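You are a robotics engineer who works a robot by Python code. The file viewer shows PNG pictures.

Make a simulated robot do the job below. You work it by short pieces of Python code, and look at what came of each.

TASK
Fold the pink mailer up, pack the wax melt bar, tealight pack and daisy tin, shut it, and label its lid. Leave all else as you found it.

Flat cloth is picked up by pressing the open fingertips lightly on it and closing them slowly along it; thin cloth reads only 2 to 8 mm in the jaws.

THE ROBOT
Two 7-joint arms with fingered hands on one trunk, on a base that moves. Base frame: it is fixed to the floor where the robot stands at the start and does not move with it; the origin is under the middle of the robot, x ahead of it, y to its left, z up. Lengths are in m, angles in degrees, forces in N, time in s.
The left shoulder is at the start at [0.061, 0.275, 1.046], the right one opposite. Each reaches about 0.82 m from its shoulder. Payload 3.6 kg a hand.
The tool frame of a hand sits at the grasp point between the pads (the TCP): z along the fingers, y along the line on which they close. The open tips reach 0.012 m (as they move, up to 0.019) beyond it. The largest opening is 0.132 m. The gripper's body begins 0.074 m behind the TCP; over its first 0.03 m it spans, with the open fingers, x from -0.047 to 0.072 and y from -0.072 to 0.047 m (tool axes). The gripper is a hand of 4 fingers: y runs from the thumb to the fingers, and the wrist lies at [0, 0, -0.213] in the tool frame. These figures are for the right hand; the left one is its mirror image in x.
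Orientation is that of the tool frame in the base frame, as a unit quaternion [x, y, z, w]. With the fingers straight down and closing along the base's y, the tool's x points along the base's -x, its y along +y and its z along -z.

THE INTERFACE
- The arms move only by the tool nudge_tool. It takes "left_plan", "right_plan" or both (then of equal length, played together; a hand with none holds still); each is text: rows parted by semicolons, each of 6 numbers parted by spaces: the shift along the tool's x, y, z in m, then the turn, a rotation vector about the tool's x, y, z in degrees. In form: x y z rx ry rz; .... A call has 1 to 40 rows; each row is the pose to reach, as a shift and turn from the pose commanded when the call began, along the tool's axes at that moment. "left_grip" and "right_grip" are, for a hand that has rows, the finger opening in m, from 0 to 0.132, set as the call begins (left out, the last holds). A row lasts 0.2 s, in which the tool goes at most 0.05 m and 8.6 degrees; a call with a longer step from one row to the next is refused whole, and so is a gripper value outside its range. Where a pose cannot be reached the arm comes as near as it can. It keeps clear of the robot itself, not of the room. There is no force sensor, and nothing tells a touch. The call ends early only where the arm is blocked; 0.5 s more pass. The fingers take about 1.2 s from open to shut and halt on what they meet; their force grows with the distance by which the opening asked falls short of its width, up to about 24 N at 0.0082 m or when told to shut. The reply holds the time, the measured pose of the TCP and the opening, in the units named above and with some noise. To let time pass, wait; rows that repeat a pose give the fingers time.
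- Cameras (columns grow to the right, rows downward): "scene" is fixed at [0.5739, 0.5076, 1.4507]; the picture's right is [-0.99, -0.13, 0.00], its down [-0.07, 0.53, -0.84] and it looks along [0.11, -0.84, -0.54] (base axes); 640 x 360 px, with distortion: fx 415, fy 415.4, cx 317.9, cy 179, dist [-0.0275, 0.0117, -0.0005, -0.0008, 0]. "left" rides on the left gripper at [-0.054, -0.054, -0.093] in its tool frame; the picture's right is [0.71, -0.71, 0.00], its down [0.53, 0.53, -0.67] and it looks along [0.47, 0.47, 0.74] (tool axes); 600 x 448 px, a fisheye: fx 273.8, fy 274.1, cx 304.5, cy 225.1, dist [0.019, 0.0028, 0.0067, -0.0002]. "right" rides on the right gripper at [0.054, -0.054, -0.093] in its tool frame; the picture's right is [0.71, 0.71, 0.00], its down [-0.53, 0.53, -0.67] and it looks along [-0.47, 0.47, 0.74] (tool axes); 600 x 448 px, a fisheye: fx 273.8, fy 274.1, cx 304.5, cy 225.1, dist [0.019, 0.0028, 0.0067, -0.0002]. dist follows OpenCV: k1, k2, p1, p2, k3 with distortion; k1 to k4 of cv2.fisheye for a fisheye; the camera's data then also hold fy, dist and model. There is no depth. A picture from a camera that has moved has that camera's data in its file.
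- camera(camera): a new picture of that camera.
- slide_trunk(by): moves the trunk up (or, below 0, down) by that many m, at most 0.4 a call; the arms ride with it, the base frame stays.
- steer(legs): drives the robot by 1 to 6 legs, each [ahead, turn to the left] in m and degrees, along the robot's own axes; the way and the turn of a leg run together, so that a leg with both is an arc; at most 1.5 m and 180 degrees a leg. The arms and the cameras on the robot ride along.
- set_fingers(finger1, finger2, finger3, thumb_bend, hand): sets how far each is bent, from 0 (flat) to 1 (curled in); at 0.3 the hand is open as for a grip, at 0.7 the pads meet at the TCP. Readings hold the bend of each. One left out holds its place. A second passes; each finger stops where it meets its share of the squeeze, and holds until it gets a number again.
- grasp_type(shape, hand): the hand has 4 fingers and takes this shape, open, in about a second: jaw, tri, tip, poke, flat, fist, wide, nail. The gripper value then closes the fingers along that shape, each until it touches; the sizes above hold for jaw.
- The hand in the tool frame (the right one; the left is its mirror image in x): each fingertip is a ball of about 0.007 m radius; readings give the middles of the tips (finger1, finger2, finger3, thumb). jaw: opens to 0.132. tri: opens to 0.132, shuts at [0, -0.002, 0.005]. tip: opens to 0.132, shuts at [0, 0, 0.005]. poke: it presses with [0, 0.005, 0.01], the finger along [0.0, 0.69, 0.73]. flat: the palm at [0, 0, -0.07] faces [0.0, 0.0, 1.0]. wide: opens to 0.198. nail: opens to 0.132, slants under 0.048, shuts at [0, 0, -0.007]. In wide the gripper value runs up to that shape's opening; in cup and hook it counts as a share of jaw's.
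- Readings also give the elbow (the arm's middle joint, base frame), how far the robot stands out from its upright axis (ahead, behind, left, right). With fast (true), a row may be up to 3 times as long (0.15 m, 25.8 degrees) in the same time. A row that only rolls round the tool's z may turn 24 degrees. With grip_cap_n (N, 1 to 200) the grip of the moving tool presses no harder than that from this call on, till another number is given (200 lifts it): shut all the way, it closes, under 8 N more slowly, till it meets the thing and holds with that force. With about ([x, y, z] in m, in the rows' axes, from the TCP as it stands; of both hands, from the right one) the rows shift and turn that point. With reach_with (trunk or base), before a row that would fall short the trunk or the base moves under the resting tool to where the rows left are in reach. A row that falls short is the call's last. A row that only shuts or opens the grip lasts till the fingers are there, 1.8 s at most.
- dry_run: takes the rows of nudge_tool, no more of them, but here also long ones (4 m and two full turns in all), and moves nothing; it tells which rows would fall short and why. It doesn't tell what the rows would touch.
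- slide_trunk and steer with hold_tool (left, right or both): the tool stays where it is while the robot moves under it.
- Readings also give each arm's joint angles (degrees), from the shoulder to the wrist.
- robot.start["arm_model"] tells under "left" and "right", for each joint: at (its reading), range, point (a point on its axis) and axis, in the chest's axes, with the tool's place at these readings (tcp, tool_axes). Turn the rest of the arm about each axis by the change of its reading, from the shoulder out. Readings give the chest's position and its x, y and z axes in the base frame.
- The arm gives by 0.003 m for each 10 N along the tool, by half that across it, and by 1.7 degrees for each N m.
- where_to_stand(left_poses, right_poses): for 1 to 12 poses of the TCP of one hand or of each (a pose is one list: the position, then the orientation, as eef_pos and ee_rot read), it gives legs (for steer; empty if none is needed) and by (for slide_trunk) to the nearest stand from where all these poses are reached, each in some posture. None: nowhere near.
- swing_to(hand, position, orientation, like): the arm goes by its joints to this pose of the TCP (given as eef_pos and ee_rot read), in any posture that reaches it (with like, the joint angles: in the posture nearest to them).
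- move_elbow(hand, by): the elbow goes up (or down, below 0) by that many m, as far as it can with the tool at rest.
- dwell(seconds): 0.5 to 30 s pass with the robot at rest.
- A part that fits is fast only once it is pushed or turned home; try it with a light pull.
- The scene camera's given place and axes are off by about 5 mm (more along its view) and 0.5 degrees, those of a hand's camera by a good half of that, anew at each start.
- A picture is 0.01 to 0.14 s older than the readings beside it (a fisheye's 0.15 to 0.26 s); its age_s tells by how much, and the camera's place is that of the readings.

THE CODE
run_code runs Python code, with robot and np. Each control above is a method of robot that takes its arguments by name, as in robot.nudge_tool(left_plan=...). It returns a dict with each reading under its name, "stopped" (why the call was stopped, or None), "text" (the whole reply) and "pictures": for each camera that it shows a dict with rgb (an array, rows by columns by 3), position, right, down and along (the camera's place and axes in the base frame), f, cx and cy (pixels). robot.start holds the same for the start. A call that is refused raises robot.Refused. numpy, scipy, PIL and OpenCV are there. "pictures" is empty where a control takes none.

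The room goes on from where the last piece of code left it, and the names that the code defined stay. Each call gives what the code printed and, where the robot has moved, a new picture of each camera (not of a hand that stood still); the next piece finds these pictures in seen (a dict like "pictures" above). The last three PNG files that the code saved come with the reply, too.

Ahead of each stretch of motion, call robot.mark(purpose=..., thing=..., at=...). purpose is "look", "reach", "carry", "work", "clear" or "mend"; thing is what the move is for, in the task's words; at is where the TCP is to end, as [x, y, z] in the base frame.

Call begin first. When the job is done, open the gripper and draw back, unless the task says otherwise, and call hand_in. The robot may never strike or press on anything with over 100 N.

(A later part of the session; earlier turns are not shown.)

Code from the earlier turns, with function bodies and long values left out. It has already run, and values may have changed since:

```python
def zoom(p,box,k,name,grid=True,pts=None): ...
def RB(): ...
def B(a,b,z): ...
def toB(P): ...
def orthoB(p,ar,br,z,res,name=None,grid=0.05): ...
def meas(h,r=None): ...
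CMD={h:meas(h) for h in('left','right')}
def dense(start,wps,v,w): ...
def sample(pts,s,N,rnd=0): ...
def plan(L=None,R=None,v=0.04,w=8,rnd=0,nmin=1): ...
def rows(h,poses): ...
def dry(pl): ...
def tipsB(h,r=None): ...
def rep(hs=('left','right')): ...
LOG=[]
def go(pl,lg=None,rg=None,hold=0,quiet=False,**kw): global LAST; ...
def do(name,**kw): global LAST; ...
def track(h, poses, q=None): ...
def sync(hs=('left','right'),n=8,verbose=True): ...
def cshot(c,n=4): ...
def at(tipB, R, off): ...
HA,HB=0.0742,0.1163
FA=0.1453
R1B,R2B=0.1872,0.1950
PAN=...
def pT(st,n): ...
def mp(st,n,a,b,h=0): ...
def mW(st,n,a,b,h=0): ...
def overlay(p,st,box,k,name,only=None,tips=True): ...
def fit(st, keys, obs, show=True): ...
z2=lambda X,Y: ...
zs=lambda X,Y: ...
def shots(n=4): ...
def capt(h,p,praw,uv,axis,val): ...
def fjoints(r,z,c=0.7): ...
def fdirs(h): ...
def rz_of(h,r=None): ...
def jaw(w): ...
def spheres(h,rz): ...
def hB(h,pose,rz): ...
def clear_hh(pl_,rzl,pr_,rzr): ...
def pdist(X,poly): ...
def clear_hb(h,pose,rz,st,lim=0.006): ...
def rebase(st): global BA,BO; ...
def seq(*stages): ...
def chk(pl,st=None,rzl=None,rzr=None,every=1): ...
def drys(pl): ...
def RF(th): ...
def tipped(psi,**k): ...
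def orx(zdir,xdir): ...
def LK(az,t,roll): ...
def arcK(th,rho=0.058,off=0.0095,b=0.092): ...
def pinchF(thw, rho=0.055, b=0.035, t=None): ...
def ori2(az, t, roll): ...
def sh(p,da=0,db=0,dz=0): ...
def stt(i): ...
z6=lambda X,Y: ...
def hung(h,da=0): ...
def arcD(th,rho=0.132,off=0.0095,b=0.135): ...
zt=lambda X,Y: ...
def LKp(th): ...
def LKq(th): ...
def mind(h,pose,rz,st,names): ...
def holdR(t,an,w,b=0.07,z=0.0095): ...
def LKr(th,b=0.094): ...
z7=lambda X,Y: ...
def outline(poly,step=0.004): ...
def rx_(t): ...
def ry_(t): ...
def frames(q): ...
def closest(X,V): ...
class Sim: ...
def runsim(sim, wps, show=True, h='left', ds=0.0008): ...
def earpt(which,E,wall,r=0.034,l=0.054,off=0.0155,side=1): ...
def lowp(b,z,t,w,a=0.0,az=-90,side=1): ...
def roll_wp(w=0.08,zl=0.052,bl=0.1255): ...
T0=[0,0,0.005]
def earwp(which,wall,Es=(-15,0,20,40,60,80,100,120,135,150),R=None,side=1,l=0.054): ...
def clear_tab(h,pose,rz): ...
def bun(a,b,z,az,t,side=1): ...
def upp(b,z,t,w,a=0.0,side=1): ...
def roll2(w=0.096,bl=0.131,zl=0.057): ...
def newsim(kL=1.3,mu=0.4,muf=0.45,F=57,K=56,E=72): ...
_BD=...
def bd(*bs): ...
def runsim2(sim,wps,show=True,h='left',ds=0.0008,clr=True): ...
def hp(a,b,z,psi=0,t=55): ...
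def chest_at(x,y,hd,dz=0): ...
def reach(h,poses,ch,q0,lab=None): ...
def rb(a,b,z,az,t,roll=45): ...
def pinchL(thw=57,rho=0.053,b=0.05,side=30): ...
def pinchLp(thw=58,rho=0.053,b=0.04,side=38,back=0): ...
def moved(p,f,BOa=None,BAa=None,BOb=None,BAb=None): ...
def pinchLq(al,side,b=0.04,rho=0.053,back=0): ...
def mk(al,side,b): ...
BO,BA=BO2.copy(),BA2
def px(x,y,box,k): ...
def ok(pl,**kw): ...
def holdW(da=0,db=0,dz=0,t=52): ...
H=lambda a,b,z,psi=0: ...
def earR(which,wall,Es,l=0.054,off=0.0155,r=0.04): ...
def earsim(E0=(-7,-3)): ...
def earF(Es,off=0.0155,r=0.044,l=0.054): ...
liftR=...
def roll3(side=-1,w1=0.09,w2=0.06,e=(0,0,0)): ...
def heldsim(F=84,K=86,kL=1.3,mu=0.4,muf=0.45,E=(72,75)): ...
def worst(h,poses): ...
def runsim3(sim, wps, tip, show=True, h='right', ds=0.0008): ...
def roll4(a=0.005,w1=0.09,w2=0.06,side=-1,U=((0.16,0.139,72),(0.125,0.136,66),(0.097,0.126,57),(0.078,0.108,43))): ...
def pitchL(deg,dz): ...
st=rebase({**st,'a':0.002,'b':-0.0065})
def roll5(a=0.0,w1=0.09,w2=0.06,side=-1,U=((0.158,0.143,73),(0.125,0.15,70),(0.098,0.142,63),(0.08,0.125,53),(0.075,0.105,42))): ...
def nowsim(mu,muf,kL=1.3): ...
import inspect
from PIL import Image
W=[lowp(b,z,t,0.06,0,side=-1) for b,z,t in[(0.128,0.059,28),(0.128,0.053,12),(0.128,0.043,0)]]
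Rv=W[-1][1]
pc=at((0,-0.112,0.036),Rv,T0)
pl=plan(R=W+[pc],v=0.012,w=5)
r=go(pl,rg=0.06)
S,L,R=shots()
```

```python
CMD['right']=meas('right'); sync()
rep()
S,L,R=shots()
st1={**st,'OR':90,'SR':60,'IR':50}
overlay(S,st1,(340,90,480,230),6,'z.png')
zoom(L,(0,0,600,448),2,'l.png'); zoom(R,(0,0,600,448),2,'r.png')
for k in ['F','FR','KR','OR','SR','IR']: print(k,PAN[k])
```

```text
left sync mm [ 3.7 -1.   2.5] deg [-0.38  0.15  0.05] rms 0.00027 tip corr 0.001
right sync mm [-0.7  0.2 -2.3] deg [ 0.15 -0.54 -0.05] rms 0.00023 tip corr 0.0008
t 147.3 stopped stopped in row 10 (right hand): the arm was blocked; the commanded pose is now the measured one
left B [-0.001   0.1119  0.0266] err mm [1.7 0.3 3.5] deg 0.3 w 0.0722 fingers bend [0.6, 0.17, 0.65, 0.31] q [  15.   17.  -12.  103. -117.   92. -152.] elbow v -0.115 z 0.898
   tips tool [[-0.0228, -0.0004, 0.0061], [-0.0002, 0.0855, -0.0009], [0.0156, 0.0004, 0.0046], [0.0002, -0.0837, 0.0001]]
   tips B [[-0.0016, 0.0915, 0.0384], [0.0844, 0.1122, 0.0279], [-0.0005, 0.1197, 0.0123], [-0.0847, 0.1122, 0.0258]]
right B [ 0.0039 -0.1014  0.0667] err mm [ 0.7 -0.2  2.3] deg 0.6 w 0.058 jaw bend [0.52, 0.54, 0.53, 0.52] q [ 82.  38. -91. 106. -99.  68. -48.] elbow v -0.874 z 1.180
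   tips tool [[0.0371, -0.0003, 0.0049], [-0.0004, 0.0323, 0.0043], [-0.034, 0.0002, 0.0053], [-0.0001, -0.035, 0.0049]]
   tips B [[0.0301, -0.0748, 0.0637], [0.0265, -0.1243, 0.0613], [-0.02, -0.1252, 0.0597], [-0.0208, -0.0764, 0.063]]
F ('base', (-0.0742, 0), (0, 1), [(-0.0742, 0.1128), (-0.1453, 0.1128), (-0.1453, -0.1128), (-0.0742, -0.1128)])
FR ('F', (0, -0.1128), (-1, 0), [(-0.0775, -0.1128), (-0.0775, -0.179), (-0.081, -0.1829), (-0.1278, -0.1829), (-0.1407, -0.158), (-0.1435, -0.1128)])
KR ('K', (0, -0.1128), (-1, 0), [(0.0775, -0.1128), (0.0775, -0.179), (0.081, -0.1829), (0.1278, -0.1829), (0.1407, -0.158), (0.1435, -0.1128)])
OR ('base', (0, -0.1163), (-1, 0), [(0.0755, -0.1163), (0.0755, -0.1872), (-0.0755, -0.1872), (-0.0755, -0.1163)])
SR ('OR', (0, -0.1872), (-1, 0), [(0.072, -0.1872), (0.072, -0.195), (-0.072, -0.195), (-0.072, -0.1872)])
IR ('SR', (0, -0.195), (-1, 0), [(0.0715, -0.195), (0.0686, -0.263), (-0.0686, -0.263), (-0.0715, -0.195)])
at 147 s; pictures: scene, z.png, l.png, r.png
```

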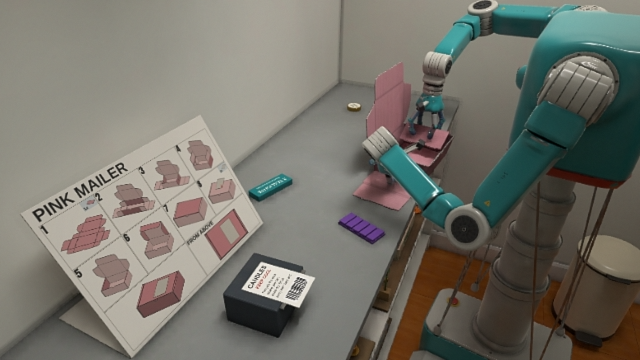

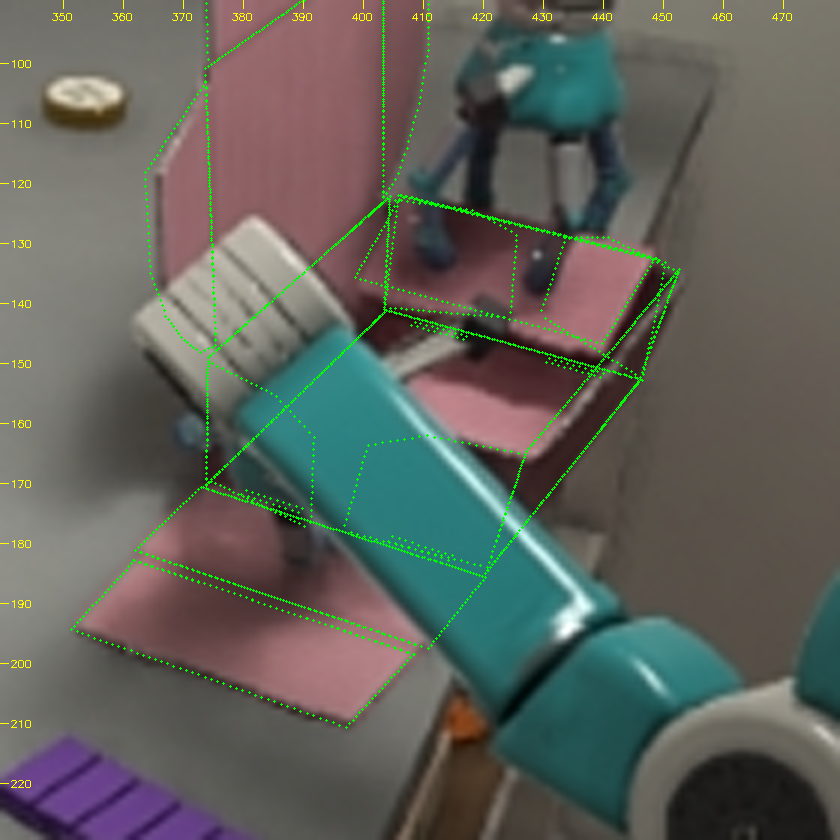

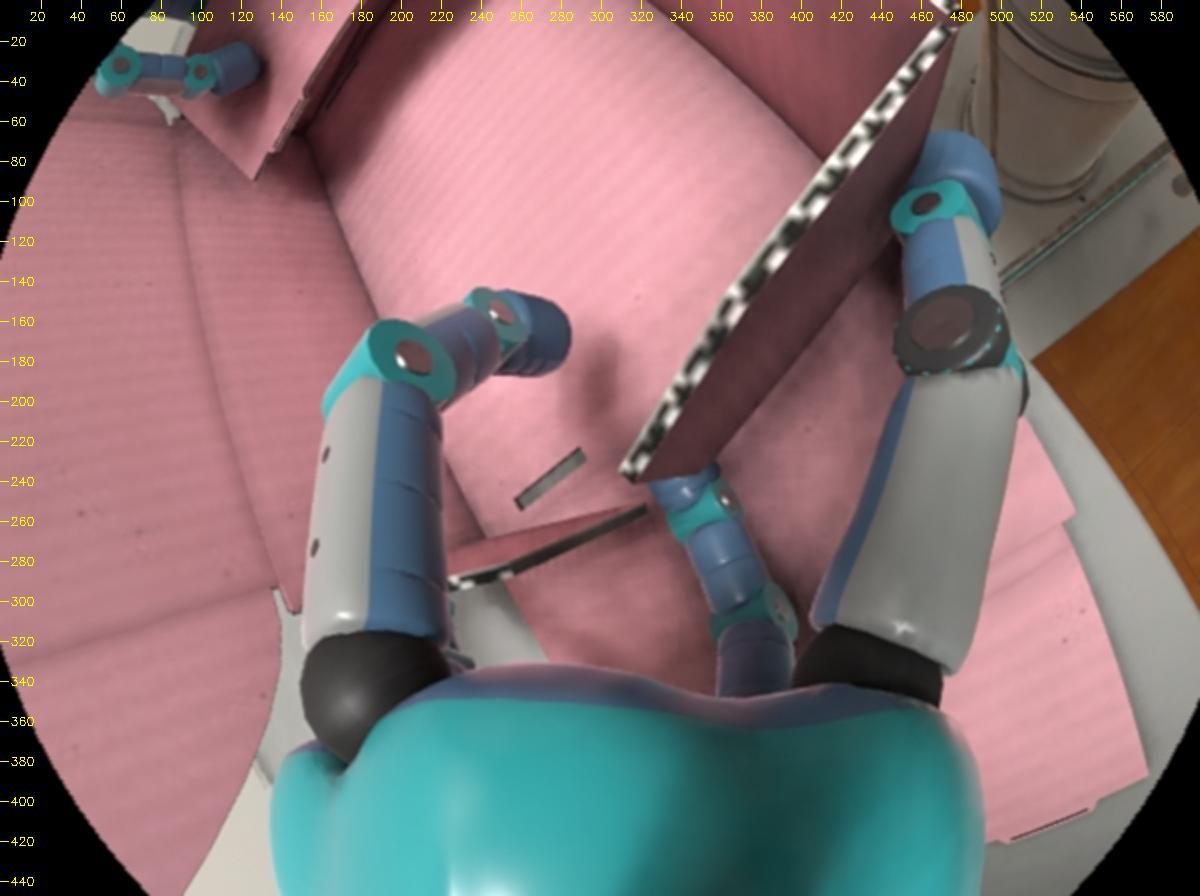

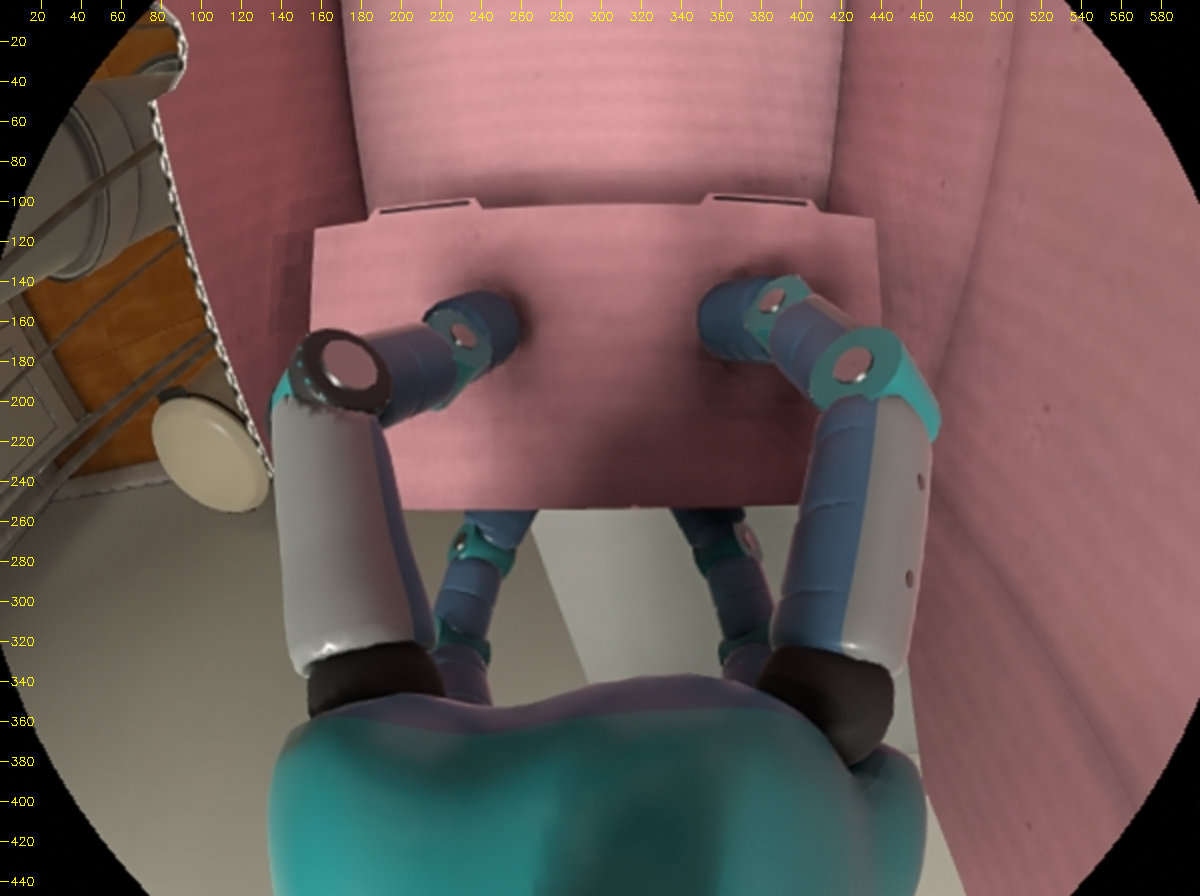

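```python
L8=cshot('left',12); R8=cshot('right',12); S8=cshot('scene',12)
def gam(p,g): 
    q=dict(p); q['rgb']=(255*(p['rgb']/255.)**g).astype(np.uint8); return q
zoom(gam(L8,0.6),(40,0,240,120),6,'l.png')
obs=[(R8,'IR',-0.0686,-0.263,(157,114)),(R8,'IR',0.0686,-0.263,(437,108)),
(R8,'base',(-HA,-.1),(-HA,.1),(172,0)),(R8,'base',(-HA,-.1),(-HA,.1),(183,100)),
(R8,'base',(HA,-.1),(HA,.1),(421,0)),(R8,'base',(HA,-.1),(HA,.1),(414,100)),
(R8,'F',(-FA,-.1),(-FA,.1),(76,55)),(R8,'F',(-FA,-.1),(-FA,.1),(133,232)),
(R8,'K',(FA,-.1),(FA,.1),(507,10)),(R8,'K',(FA,-.1),(FA,.1),(498,100)),(R8,'K',(FA,-.1),(FA,.1),(471,188)),
(R8,'SR',(-.07,-R1B),(.07,-R1B),(210,254)),(R8,'SR',(-.07,-R1B),(.07,-R1B),(390,252)),
(L8,'IR',0.0686,-0.263,(127,88)),(L8,'K',(FA,-.1),(FA,.1),(88,90)),(L8,'K',(FA,-.1),(FA,.1),(95,160)),
(L8,'base',(HA,-.1),(HA,.1),(152,70)),(L8,'base',(HA,-.1),(HA,.1),(188,155))]
st2=fit({**st1,'IR':60},['a','b','yaw','F','K','OR','SR','IR'],obs)
overlay(R8,st2,(0,0,600,330),2,'r.png',only=['base','F','K','OR','SR','IR','lid'])
zoom(gam(S8,0.7),(385,105,465,175),12,'z.png')
```

```text
{'a': 0.002, 'b': 0.0022, 'yaw': 0.2, 'F': 82.0, 'K': 86.4, 'OR': 87.5, 'SR': 56.7, 'IR': 66.8} res [0.3 1.  6.  4.2 4.3 1.7 0.6 0.7 3.3 2.5 0.5 0.3 0.3 3.3 0.9 2.  0.5 3.1]
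at 147 s; pictures: l.png, r.png, z.png
```

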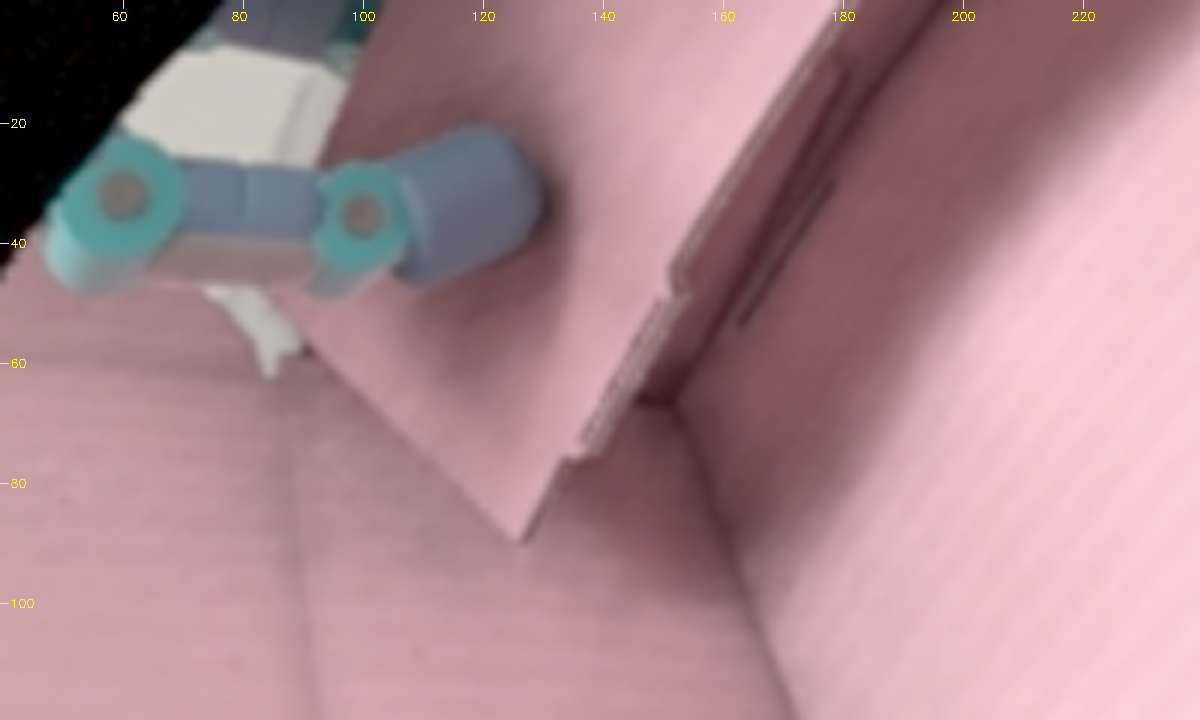

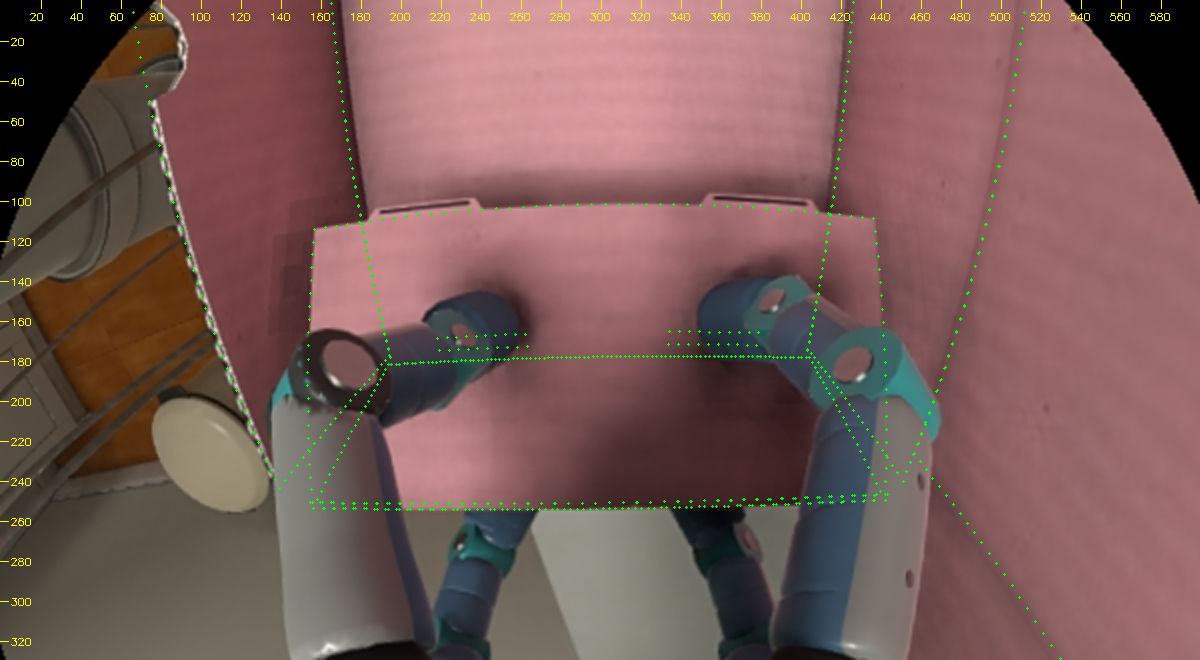

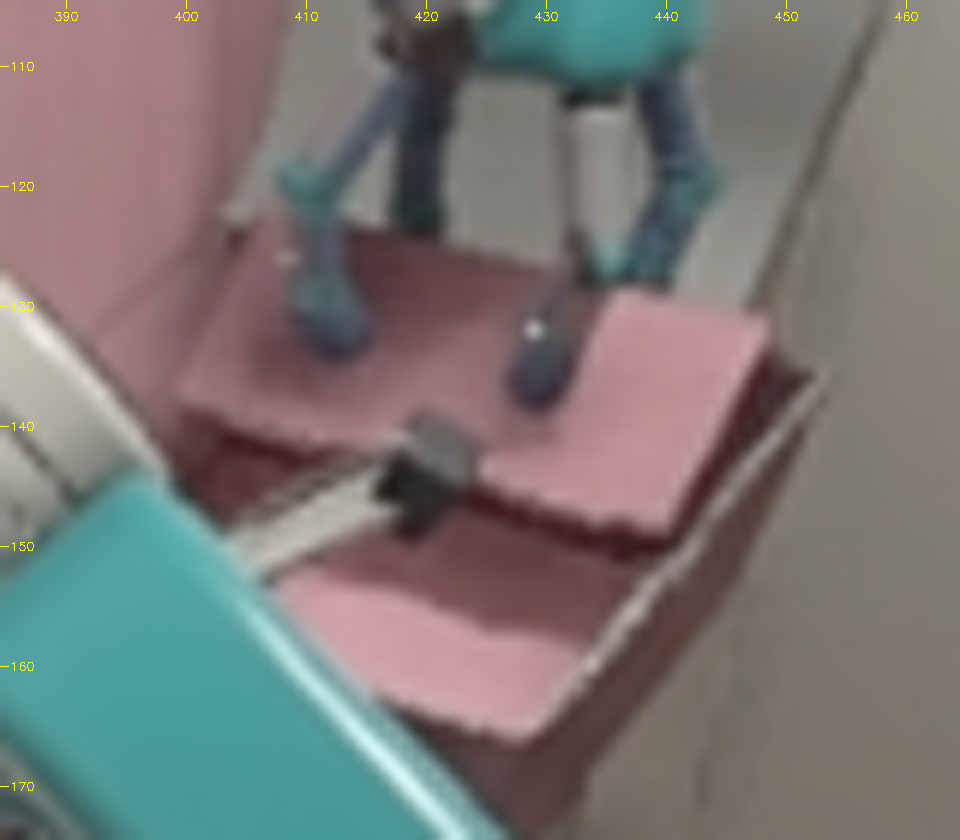

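```python
Sp=dict(S8); Sp['rgb']=np.array(Image.open('s.png'))
zoom(gam(Sp,0.55),(390,105,465,175),12,'z.png')
overlay(gam(Sp,0.55),{**st,'OR':88,'SR':35,'IR':35,'FR':89,'KR':89},(390,105,465,175),12,'z2.png',only=['base','F','K','OR','SR','IR','FR','KR'])
zoom(gam(R8,0.6),(100,80,260,280),5,'r.png')
for r_ in LOG[-4:]: print(r_['clock'],r_['right_fingertips'],r_['right_gripper_width'],r_['right_bend'],r_['stopped'])
```

```text
139.2 [[0.0505, 0.0001, 0.0048], [-0.0004, 0.0505, 0.0051], [-0.0515, 0.0002, 0.0054], [-0.0002, -0.06, 0.0029]] 0.092 [0.43, 0.43, 0.43, 0.42] None
142.2 [[0.0505, 0.0001, 0.0048], [-0.0004, 0.0505, 0.0051], [-0.0515, 0.0002, 0.0054], [-0.0003, -0.0522, 0.0047]] 0.0906 [0.43, 0.43, 0.43, 0.43] None
144.5 [[0.0538, 0.0, 0.0052], [-0.0004, 0.0505, 0.0051], [-0.0515, 0.0002, 0.0054], [-0.0003, -0.0522, 0.0047]] 0.0912 [0.42, 0.43, 0.43, 0.42] None
147.3 [[0.0371, -0.0003, 0.0049], [-0.0004, 0.0323, 0.0043], [-0.034, 0.0002, 0.0053], [-0.0001, -0.035, 0.0049]] 0.058 [0.52, 0.54, 0.53, 0.52] stopped in row 10 (right hand): the arm was blocked; the commanded pose is now the measured one
at 147 s; pictures: z.png, z2.png, r.png
```

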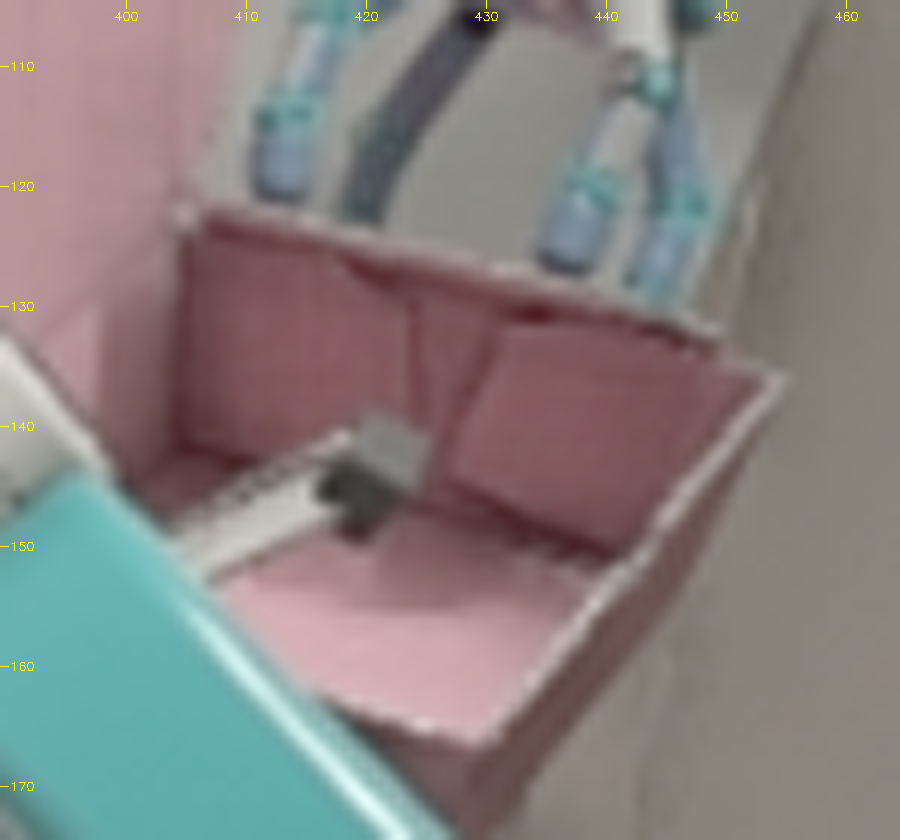

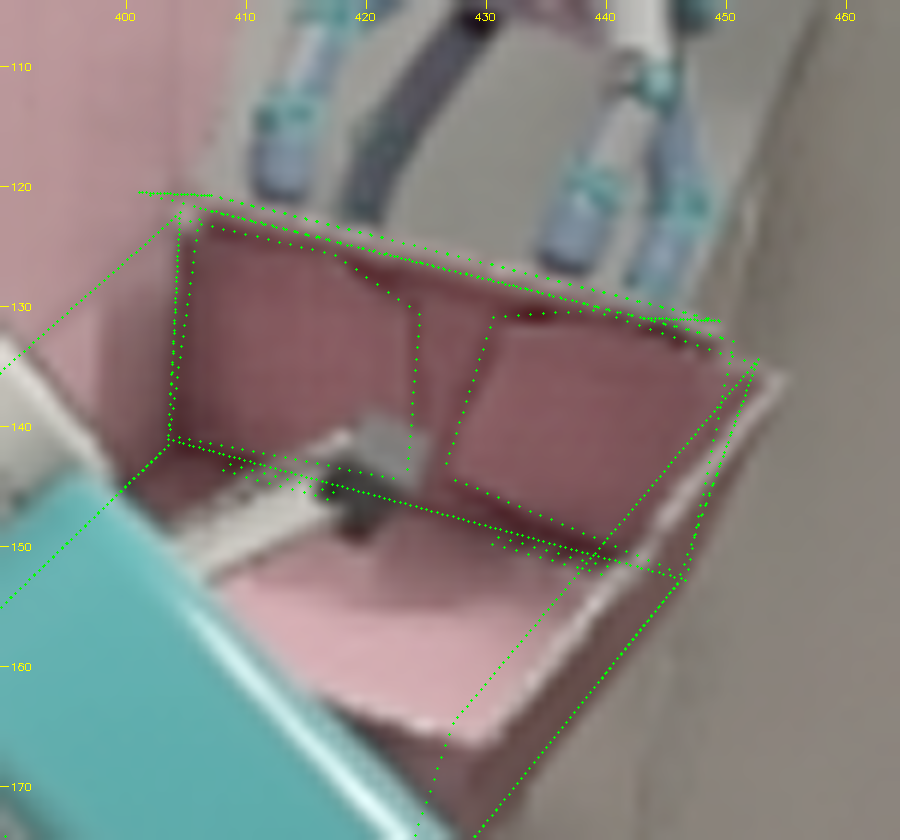

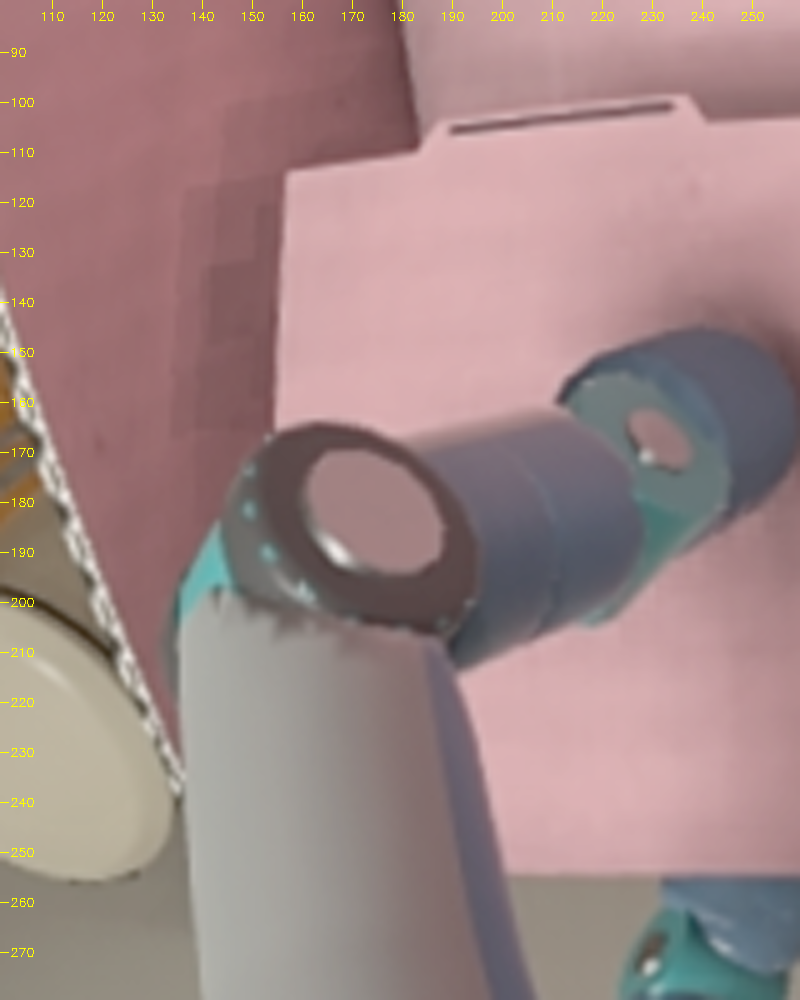

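```python
for r_ in LOG[-4:]: print(r_['clock'],r_['chest position'],r_['chest axes'][2],toB(r_['left_eef_pos']).round(4),r_['left_fingertips'],r_['left_bend'])
r=robot.camera(camera='left'); print(r['text'][:1500]); print(r.keys())
for r_ in LOG[-12:]: print(r_['clock'],r_['left_bend'],r_['left_fingertips'][1],r_['left_fingertips'][3])
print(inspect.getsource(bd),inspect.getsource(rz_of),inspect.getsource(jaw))
```

```text
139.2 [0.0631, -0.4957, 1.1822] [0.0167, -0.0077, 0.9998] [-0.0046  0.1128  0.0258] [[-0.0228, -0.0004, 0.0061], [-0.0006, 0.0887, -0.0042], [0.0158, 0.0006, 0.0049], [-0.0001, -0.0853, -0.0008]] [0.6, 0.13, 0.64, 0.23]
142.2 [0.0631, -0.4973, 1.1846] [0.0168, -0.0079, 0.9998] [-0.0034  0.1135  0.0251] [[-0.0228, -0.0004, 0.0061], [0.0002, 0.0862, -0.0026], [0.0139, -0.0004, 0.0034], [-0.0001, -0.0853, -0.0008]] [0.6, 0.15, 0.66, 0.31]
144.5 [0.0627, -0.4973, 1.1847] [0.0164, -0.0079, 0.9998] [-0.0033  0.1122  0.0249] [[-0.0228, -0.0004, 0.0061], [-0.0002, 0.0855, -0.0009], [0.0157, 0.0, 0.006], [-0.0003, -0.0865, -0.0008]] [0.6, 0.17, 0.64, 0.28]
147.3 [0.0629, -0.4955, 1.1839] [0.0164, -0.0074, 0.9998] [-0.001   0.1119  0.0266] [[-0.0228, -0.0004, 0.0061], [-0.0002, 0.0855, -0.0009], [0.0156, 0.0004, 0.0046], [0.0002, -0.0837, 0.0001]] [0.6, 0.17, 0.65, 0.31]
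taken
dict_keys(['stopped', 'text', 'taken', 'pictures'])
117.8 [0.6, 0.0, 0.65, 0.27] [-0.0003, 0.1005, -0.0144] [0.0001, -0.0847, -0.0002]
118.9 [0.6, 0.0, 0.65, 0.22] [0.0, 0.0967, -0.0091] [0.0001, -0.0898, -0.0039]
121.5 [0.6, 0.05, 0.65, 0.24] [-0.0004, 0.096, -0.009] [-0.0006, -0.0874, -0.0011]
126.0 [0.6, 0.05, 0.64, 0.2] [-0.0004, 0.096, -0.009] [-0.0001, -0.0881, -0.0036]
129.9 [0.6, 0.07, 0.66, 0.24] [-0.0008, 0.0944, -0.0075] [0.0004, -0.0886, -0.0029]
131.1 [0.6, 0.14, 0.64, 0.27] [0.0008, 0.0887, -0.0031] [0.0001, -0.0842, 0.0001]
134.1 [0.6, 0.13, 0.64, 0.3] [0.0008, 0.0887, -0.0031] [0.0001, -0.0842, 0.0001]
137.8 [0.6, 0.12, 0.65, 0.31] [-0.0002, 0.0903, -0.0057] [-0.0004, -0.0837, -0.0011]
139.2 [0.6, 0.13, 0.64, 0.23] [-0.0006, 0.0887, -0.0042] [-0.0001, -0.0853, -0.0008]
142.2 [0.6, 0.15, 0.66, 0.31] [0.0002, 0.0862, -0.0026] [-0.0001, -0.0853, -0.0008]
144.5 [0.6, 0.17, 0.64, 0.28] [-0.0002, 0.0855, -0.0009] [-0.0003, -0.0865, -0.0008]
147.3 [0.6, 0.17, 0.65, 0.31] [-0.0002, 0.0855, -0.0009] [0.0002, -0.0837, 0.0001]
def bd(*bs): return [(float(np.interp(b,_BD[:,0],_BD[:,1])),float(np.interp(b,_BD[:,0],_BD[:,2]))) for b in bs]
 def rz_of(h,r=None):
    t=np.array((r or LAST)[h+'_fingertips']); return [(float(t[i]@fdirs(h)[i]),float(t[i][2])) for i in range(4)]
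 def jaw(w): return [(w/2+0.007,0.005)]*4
at 147 s; pictures: none, as the robot has not moved
```

```python
print(_BD)
p=CMD['right']
tgt=(B(0.002,-0.103,0.074),lowp(0.128,0.053,8,0.06,0,side=-1)[1])
pl=plan(R=[tgt],v=0.012,w=5)
assert ok(pl)
robot.mark(purpose='mend',thing='ease the inner wall and stand the front wall of the pink mailer upright',at=list(map(float,tgt[0])))
r=go(pl)
r=do('set_fingers',thumb_bend=0.27,finger2=0.2,hand='left'); rep()
S,L,R=shots()
overlay(R,st2,(0,0,600,330),2,'r.png',only=['base','F','K','OR','SR','IR','lid'])
zoom(gam(S,0.7),(385,105,465,175),12,'z.png')
```

```text
[[ 0.      0.0995 -0.013 ]
 [ 0.05    0.097  -0.0106]
 [ 0.08    0.0945 -0.0085]
 [ 0.2     0.084   0.    ]
 [ 0.3     0.073   0.0055]
 [ 0.36    0.063   0.007 ]
 [ 0.43    0.052   0.006 ]
 [ 0.65    0.0158  0.0045]
 [ 0.7     0.007   0.005 ]]
t 148.0 stopped None
right B [ 0.0022 -0.1028  0.0749] err mm [0.2 0.2 0.9] deg 0.1 w 0.0593 jaw bend [0.51, 0.52, 0.52, 0.52] q [ 80.  42. -89. 109. -98.  65. -50.] elbow v -0.893 z 1.179
   tips tool [[0.0373, 0.0003, 0.005], [0.0, 0.0365, 0.0047], [-0.0374, 0.0002, 0.0049], [0.0005, -0.0355, 0.006]]
   tips B [[0.0287, -0.0762, 0.0736], [0.028, -0.1277, 0.0667], [-0.0241, -0.1285, 0.0663], [-0.0226, -0.0768, 0.0724]]
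t 149.3 stopped None
left B [-0.0014  0.1138  0.024 ] err mm [1.4 2.1 0.9] deg 0.0 w 0.0714 fingers bend [0.6, 0.17, 0.66, 0.31] q [  15.   17.  -12.  103. -117.   92. -152.] elbow v -0.116 z 0.900
   tips tool [[-0.0228, -0.0004, 0.0061], [0.0006, 0.0856, -0.0009], [0.0153, 0.0006, 0.0051], [-0.0006, -0.084, -0.0005]]
   tips B [[-0.002, 0.0933, 0.0357], [0.0842, 0.1142, 0.0246], [-0.0007, 0.121, 0.0096], [-0.0854, 0.1142, 0.0244]]
right B [ 0.0021 -0.1031  0.0747] err mm [ 0.1 -0.1  0.7] deg 0.2 w 0.0604 jaw bend [0.52, 0.52, 0.51, 0.52] q [ 80.  42. -89. 109. -98.  65. -50.] elbow v -0.893 z 1.177
   tips tool [[0.037, -0.0002, 0.0045], [0.0, 0.0365, 0.0047], [-0.0374, 0.0002, 0.0049], [-0.0001, -0.0366, 0.0066]]
   tips B [[0.0282, -0.0764, 0.0738], [0.028, -0.128, 0.0666], [-0.0242, -0.1287, 0.0662], [-0.0238, -0.0766, 0.0716]]
at 149 s; pictures: scene, right, r.png, z.png
```

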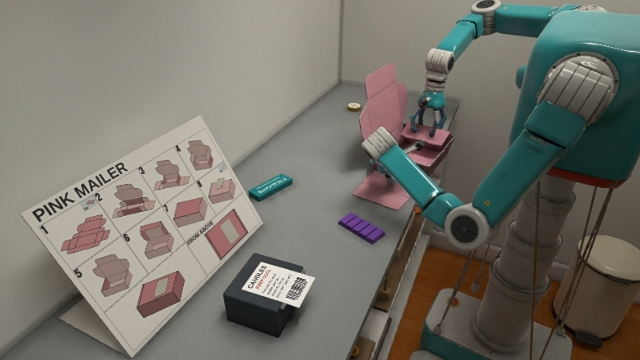

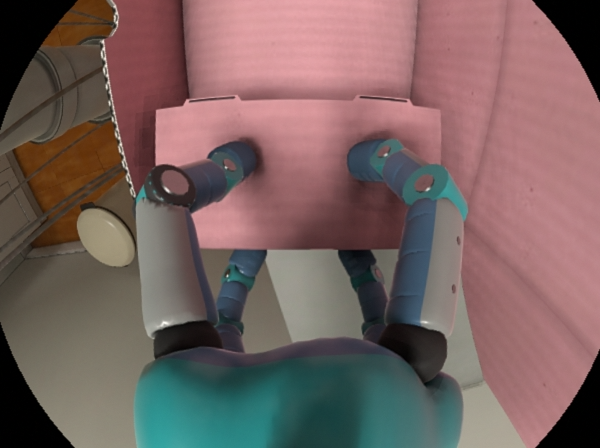

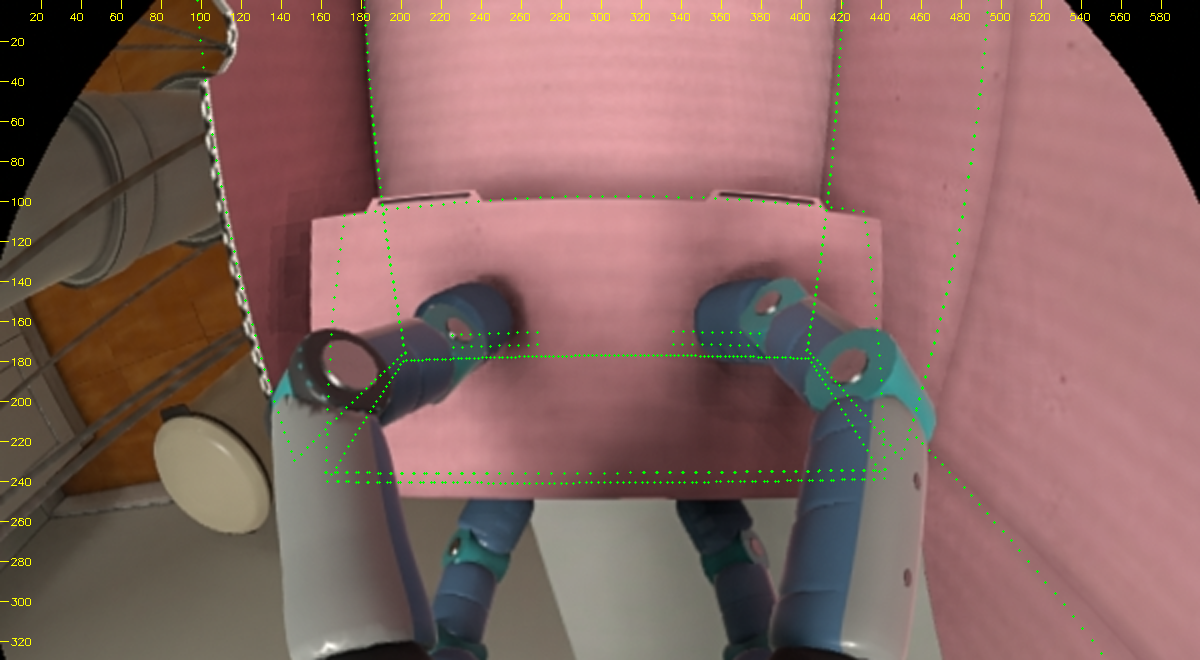

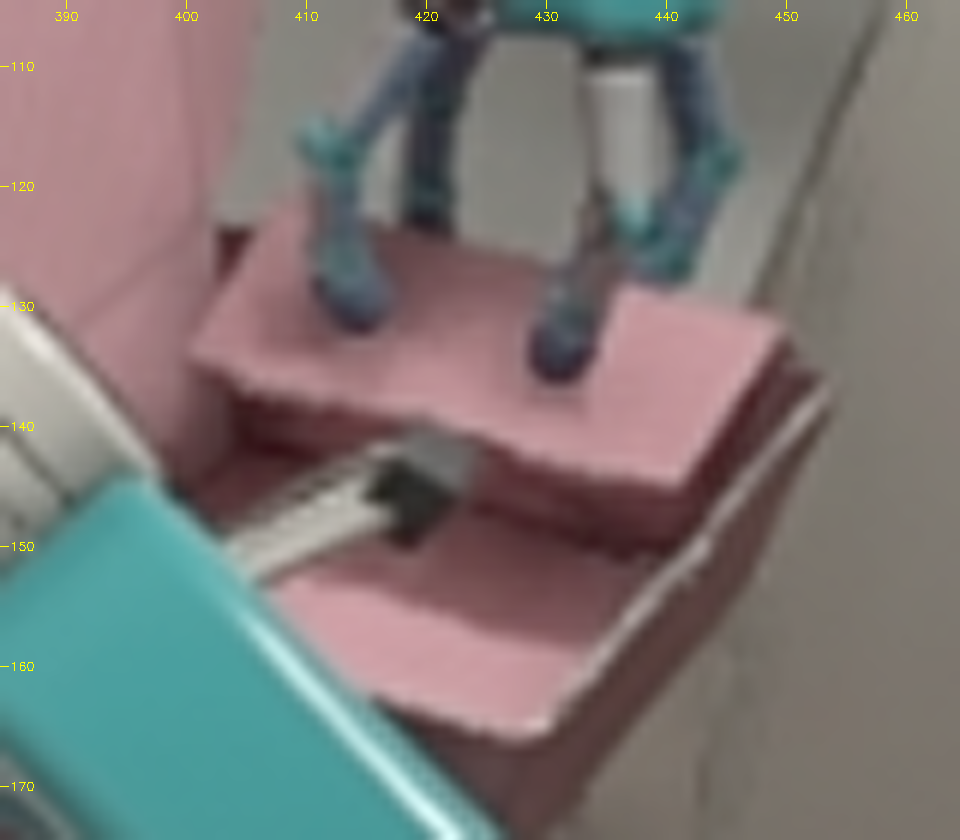

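```python
R8=cshot('right',10); L8=cshot('left',10)
zoom(gam(L8,0.7),(0,0,600,448),2,'l.png')
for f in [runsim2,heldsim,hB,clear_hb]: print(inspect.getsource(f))
import types
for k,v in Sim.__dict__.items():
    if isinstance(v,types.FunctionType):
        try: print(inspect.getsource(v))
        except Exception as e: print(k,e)
```

```text
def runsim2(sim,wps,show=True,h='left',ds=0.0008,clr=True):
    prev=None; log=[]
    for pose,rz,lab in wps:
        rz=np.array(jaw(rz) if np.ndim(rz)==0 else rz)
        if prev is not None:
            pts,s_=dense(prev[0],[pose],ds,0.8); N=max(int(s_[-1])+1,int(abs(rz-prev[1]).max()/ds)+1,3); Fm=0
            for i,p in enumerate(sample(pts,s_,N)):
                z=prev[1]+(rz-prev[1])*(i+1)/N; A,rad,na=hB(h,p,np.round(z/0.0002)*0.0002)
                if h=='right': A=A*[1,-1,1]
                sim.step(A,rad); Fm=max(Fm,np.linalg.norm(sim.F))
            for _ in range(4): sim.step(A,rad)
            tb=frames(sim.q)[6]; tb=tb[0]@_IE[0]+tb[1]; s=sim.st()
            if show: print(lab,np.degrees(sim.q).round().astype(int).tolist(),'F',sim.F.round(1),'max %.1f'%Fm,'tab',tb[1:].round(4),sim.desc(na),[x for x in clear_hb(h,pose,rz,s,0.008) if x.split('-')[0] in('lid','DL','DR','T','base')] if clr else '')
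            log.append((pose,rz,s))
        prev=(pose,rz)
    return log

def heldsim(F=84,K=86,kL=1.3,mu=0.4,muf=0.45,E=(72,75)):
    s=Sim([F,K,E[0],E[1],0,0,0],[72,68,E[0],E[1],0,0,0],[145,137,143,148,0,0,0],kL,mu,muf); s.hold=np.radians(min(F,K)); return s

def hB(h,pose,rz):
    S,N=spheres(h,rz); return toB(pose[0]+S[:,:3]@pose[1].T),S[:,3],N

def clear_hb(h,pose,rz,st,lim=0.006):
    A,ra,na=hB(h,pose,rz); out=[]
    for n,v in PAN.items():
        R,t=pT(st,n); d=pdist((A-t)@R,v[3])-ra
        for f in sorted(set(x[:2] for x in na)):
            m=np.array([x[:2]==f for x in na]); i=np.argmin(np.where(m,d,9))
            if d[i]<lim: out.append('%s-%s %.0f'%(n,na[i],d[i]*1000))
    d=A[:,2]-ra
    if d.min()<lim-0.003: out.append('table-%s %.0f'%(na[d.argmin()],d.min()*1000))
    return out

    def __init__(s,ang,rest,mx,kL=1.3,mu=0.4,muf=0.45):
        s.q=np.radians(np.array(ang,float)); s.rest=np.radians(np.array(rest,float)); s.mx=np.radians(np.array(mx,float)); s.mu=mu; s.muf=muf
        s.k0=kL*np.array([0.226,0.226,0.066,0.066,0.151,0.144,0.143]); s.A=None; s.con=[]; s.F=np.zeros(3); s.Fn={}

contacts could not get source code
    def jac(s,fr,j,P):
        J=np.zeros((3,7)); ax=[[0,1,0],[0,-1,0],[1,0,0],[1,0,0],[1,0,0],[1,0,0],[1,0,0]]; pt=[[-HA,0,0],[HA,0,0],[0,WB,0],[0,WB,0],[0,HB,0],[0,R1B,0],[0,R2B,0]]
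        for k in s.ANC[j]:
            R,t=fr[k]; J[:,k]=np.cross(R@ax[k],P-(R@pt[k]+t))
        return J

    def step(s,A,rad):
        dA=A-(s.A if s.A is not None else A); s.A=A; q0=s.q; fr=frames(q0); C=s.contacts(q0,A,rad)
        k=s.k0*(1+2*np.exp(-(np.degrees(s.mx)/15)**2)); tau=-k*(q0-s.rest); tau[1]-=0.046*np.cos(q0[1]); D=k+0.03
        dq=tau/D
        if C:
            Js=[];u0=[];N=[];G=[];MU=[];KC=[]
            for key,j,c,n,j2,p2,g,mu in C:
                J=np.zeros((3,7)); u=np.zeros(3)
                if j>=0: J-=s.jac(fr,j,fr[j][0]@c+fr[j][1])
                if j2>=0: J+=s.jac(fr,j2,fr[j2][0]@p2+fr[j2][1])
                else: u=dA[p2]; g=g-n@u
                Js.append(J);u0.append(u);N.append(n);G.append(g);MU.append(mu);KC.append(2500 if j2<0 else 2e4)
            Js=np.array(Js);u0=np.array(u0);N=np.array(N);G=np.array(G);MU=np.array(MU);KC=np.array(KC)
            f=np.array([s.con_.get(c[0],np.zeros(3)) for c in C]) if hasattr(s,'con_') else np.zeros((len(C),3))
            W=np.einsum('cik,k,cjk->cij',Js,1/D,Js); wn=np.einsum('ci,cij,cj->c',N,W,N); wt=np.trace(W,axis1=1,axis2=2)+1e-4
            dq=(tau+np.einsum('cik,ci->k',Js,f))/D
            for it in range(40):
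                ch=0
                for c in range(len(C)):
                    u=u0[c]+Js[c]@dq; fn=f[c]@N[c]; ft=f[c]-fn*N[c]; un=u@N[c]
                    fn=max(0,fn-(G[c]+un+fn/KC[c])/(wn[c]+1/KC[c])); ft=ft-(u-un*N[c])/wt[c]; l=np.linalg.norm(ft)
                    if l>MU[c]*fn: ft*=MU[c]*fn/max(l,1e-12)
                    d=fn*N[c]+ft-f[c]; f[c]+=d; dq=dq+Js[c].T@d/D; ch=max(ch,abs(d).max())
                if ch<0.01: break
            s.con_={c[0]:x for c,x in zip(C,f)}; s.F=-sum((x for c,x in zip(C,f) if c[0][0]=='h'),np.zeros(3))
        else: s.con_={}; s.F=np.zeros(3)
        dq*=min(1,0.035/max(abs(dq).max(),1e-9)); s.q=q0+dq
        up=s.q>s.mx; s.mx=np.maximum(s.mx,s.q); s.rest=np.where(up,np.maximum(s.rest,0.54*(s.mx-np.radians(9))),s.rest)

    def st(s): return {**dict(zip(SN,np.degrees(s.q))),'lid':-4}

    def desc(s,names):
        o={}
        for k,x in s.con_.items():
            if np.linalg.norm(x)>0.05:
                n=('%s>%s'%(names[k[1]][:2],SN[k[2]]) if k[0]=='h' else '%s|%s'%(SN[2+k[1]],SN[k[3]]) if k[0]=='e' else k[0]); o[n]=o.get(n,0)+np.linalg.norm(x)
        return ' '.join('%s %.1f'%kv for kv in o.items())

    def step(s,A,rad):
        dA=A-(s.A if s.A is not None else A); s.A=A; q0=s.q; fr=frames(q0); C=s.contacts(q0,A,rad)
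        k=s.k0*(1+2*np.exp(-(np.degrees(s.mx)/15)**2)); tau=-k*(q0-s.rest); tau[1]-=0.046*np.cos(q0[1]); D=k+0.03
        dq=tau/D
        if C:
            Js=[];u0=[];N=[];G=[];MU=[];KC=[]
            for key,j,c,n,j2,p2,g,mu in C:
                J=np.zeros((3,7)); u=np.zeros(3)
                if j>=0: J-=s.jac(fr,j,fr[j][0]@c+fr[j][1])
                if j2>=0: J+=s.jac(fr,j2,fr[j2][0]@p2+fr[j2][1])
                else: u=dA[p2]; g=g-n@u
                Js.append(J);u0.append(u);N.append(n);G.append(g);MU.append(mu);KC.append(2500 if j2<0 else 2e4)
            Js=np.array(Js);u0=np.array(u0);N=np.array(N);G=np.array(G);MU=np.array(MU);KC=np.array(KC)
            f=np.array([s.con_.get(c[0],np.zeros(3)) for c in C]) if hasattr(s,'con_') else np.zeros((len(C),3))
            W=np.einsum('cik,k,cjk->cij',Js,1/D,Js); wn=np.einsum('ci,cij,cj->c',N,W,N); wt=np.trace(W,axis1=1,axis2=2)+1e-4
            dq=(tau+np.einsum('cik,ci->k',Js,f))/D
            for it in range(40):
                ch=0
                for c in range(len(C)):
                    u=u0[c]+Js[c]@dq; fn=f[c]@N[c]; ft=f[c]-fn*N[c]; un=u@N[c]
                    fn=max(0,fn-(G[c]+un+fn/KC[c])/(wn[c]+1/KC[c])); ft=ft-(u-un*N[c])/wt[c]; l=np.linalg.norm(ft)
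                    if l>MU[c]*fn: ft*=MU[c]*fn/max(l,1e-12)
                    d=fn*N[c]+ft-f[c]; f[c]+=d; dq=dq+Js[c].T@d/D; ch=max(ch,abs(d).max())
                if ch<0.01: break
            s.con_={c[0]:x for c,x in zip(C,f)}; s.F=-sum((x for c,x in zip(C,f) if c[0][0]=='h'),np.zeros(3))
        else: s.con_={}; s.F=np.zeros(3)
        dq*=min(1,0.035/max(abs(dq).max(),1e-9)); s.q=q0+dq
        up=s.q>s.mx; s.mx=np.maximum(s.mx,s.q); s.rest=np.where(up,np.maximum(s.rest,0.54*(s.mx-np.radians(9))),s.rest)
at 149 s; pictures: l.png
```

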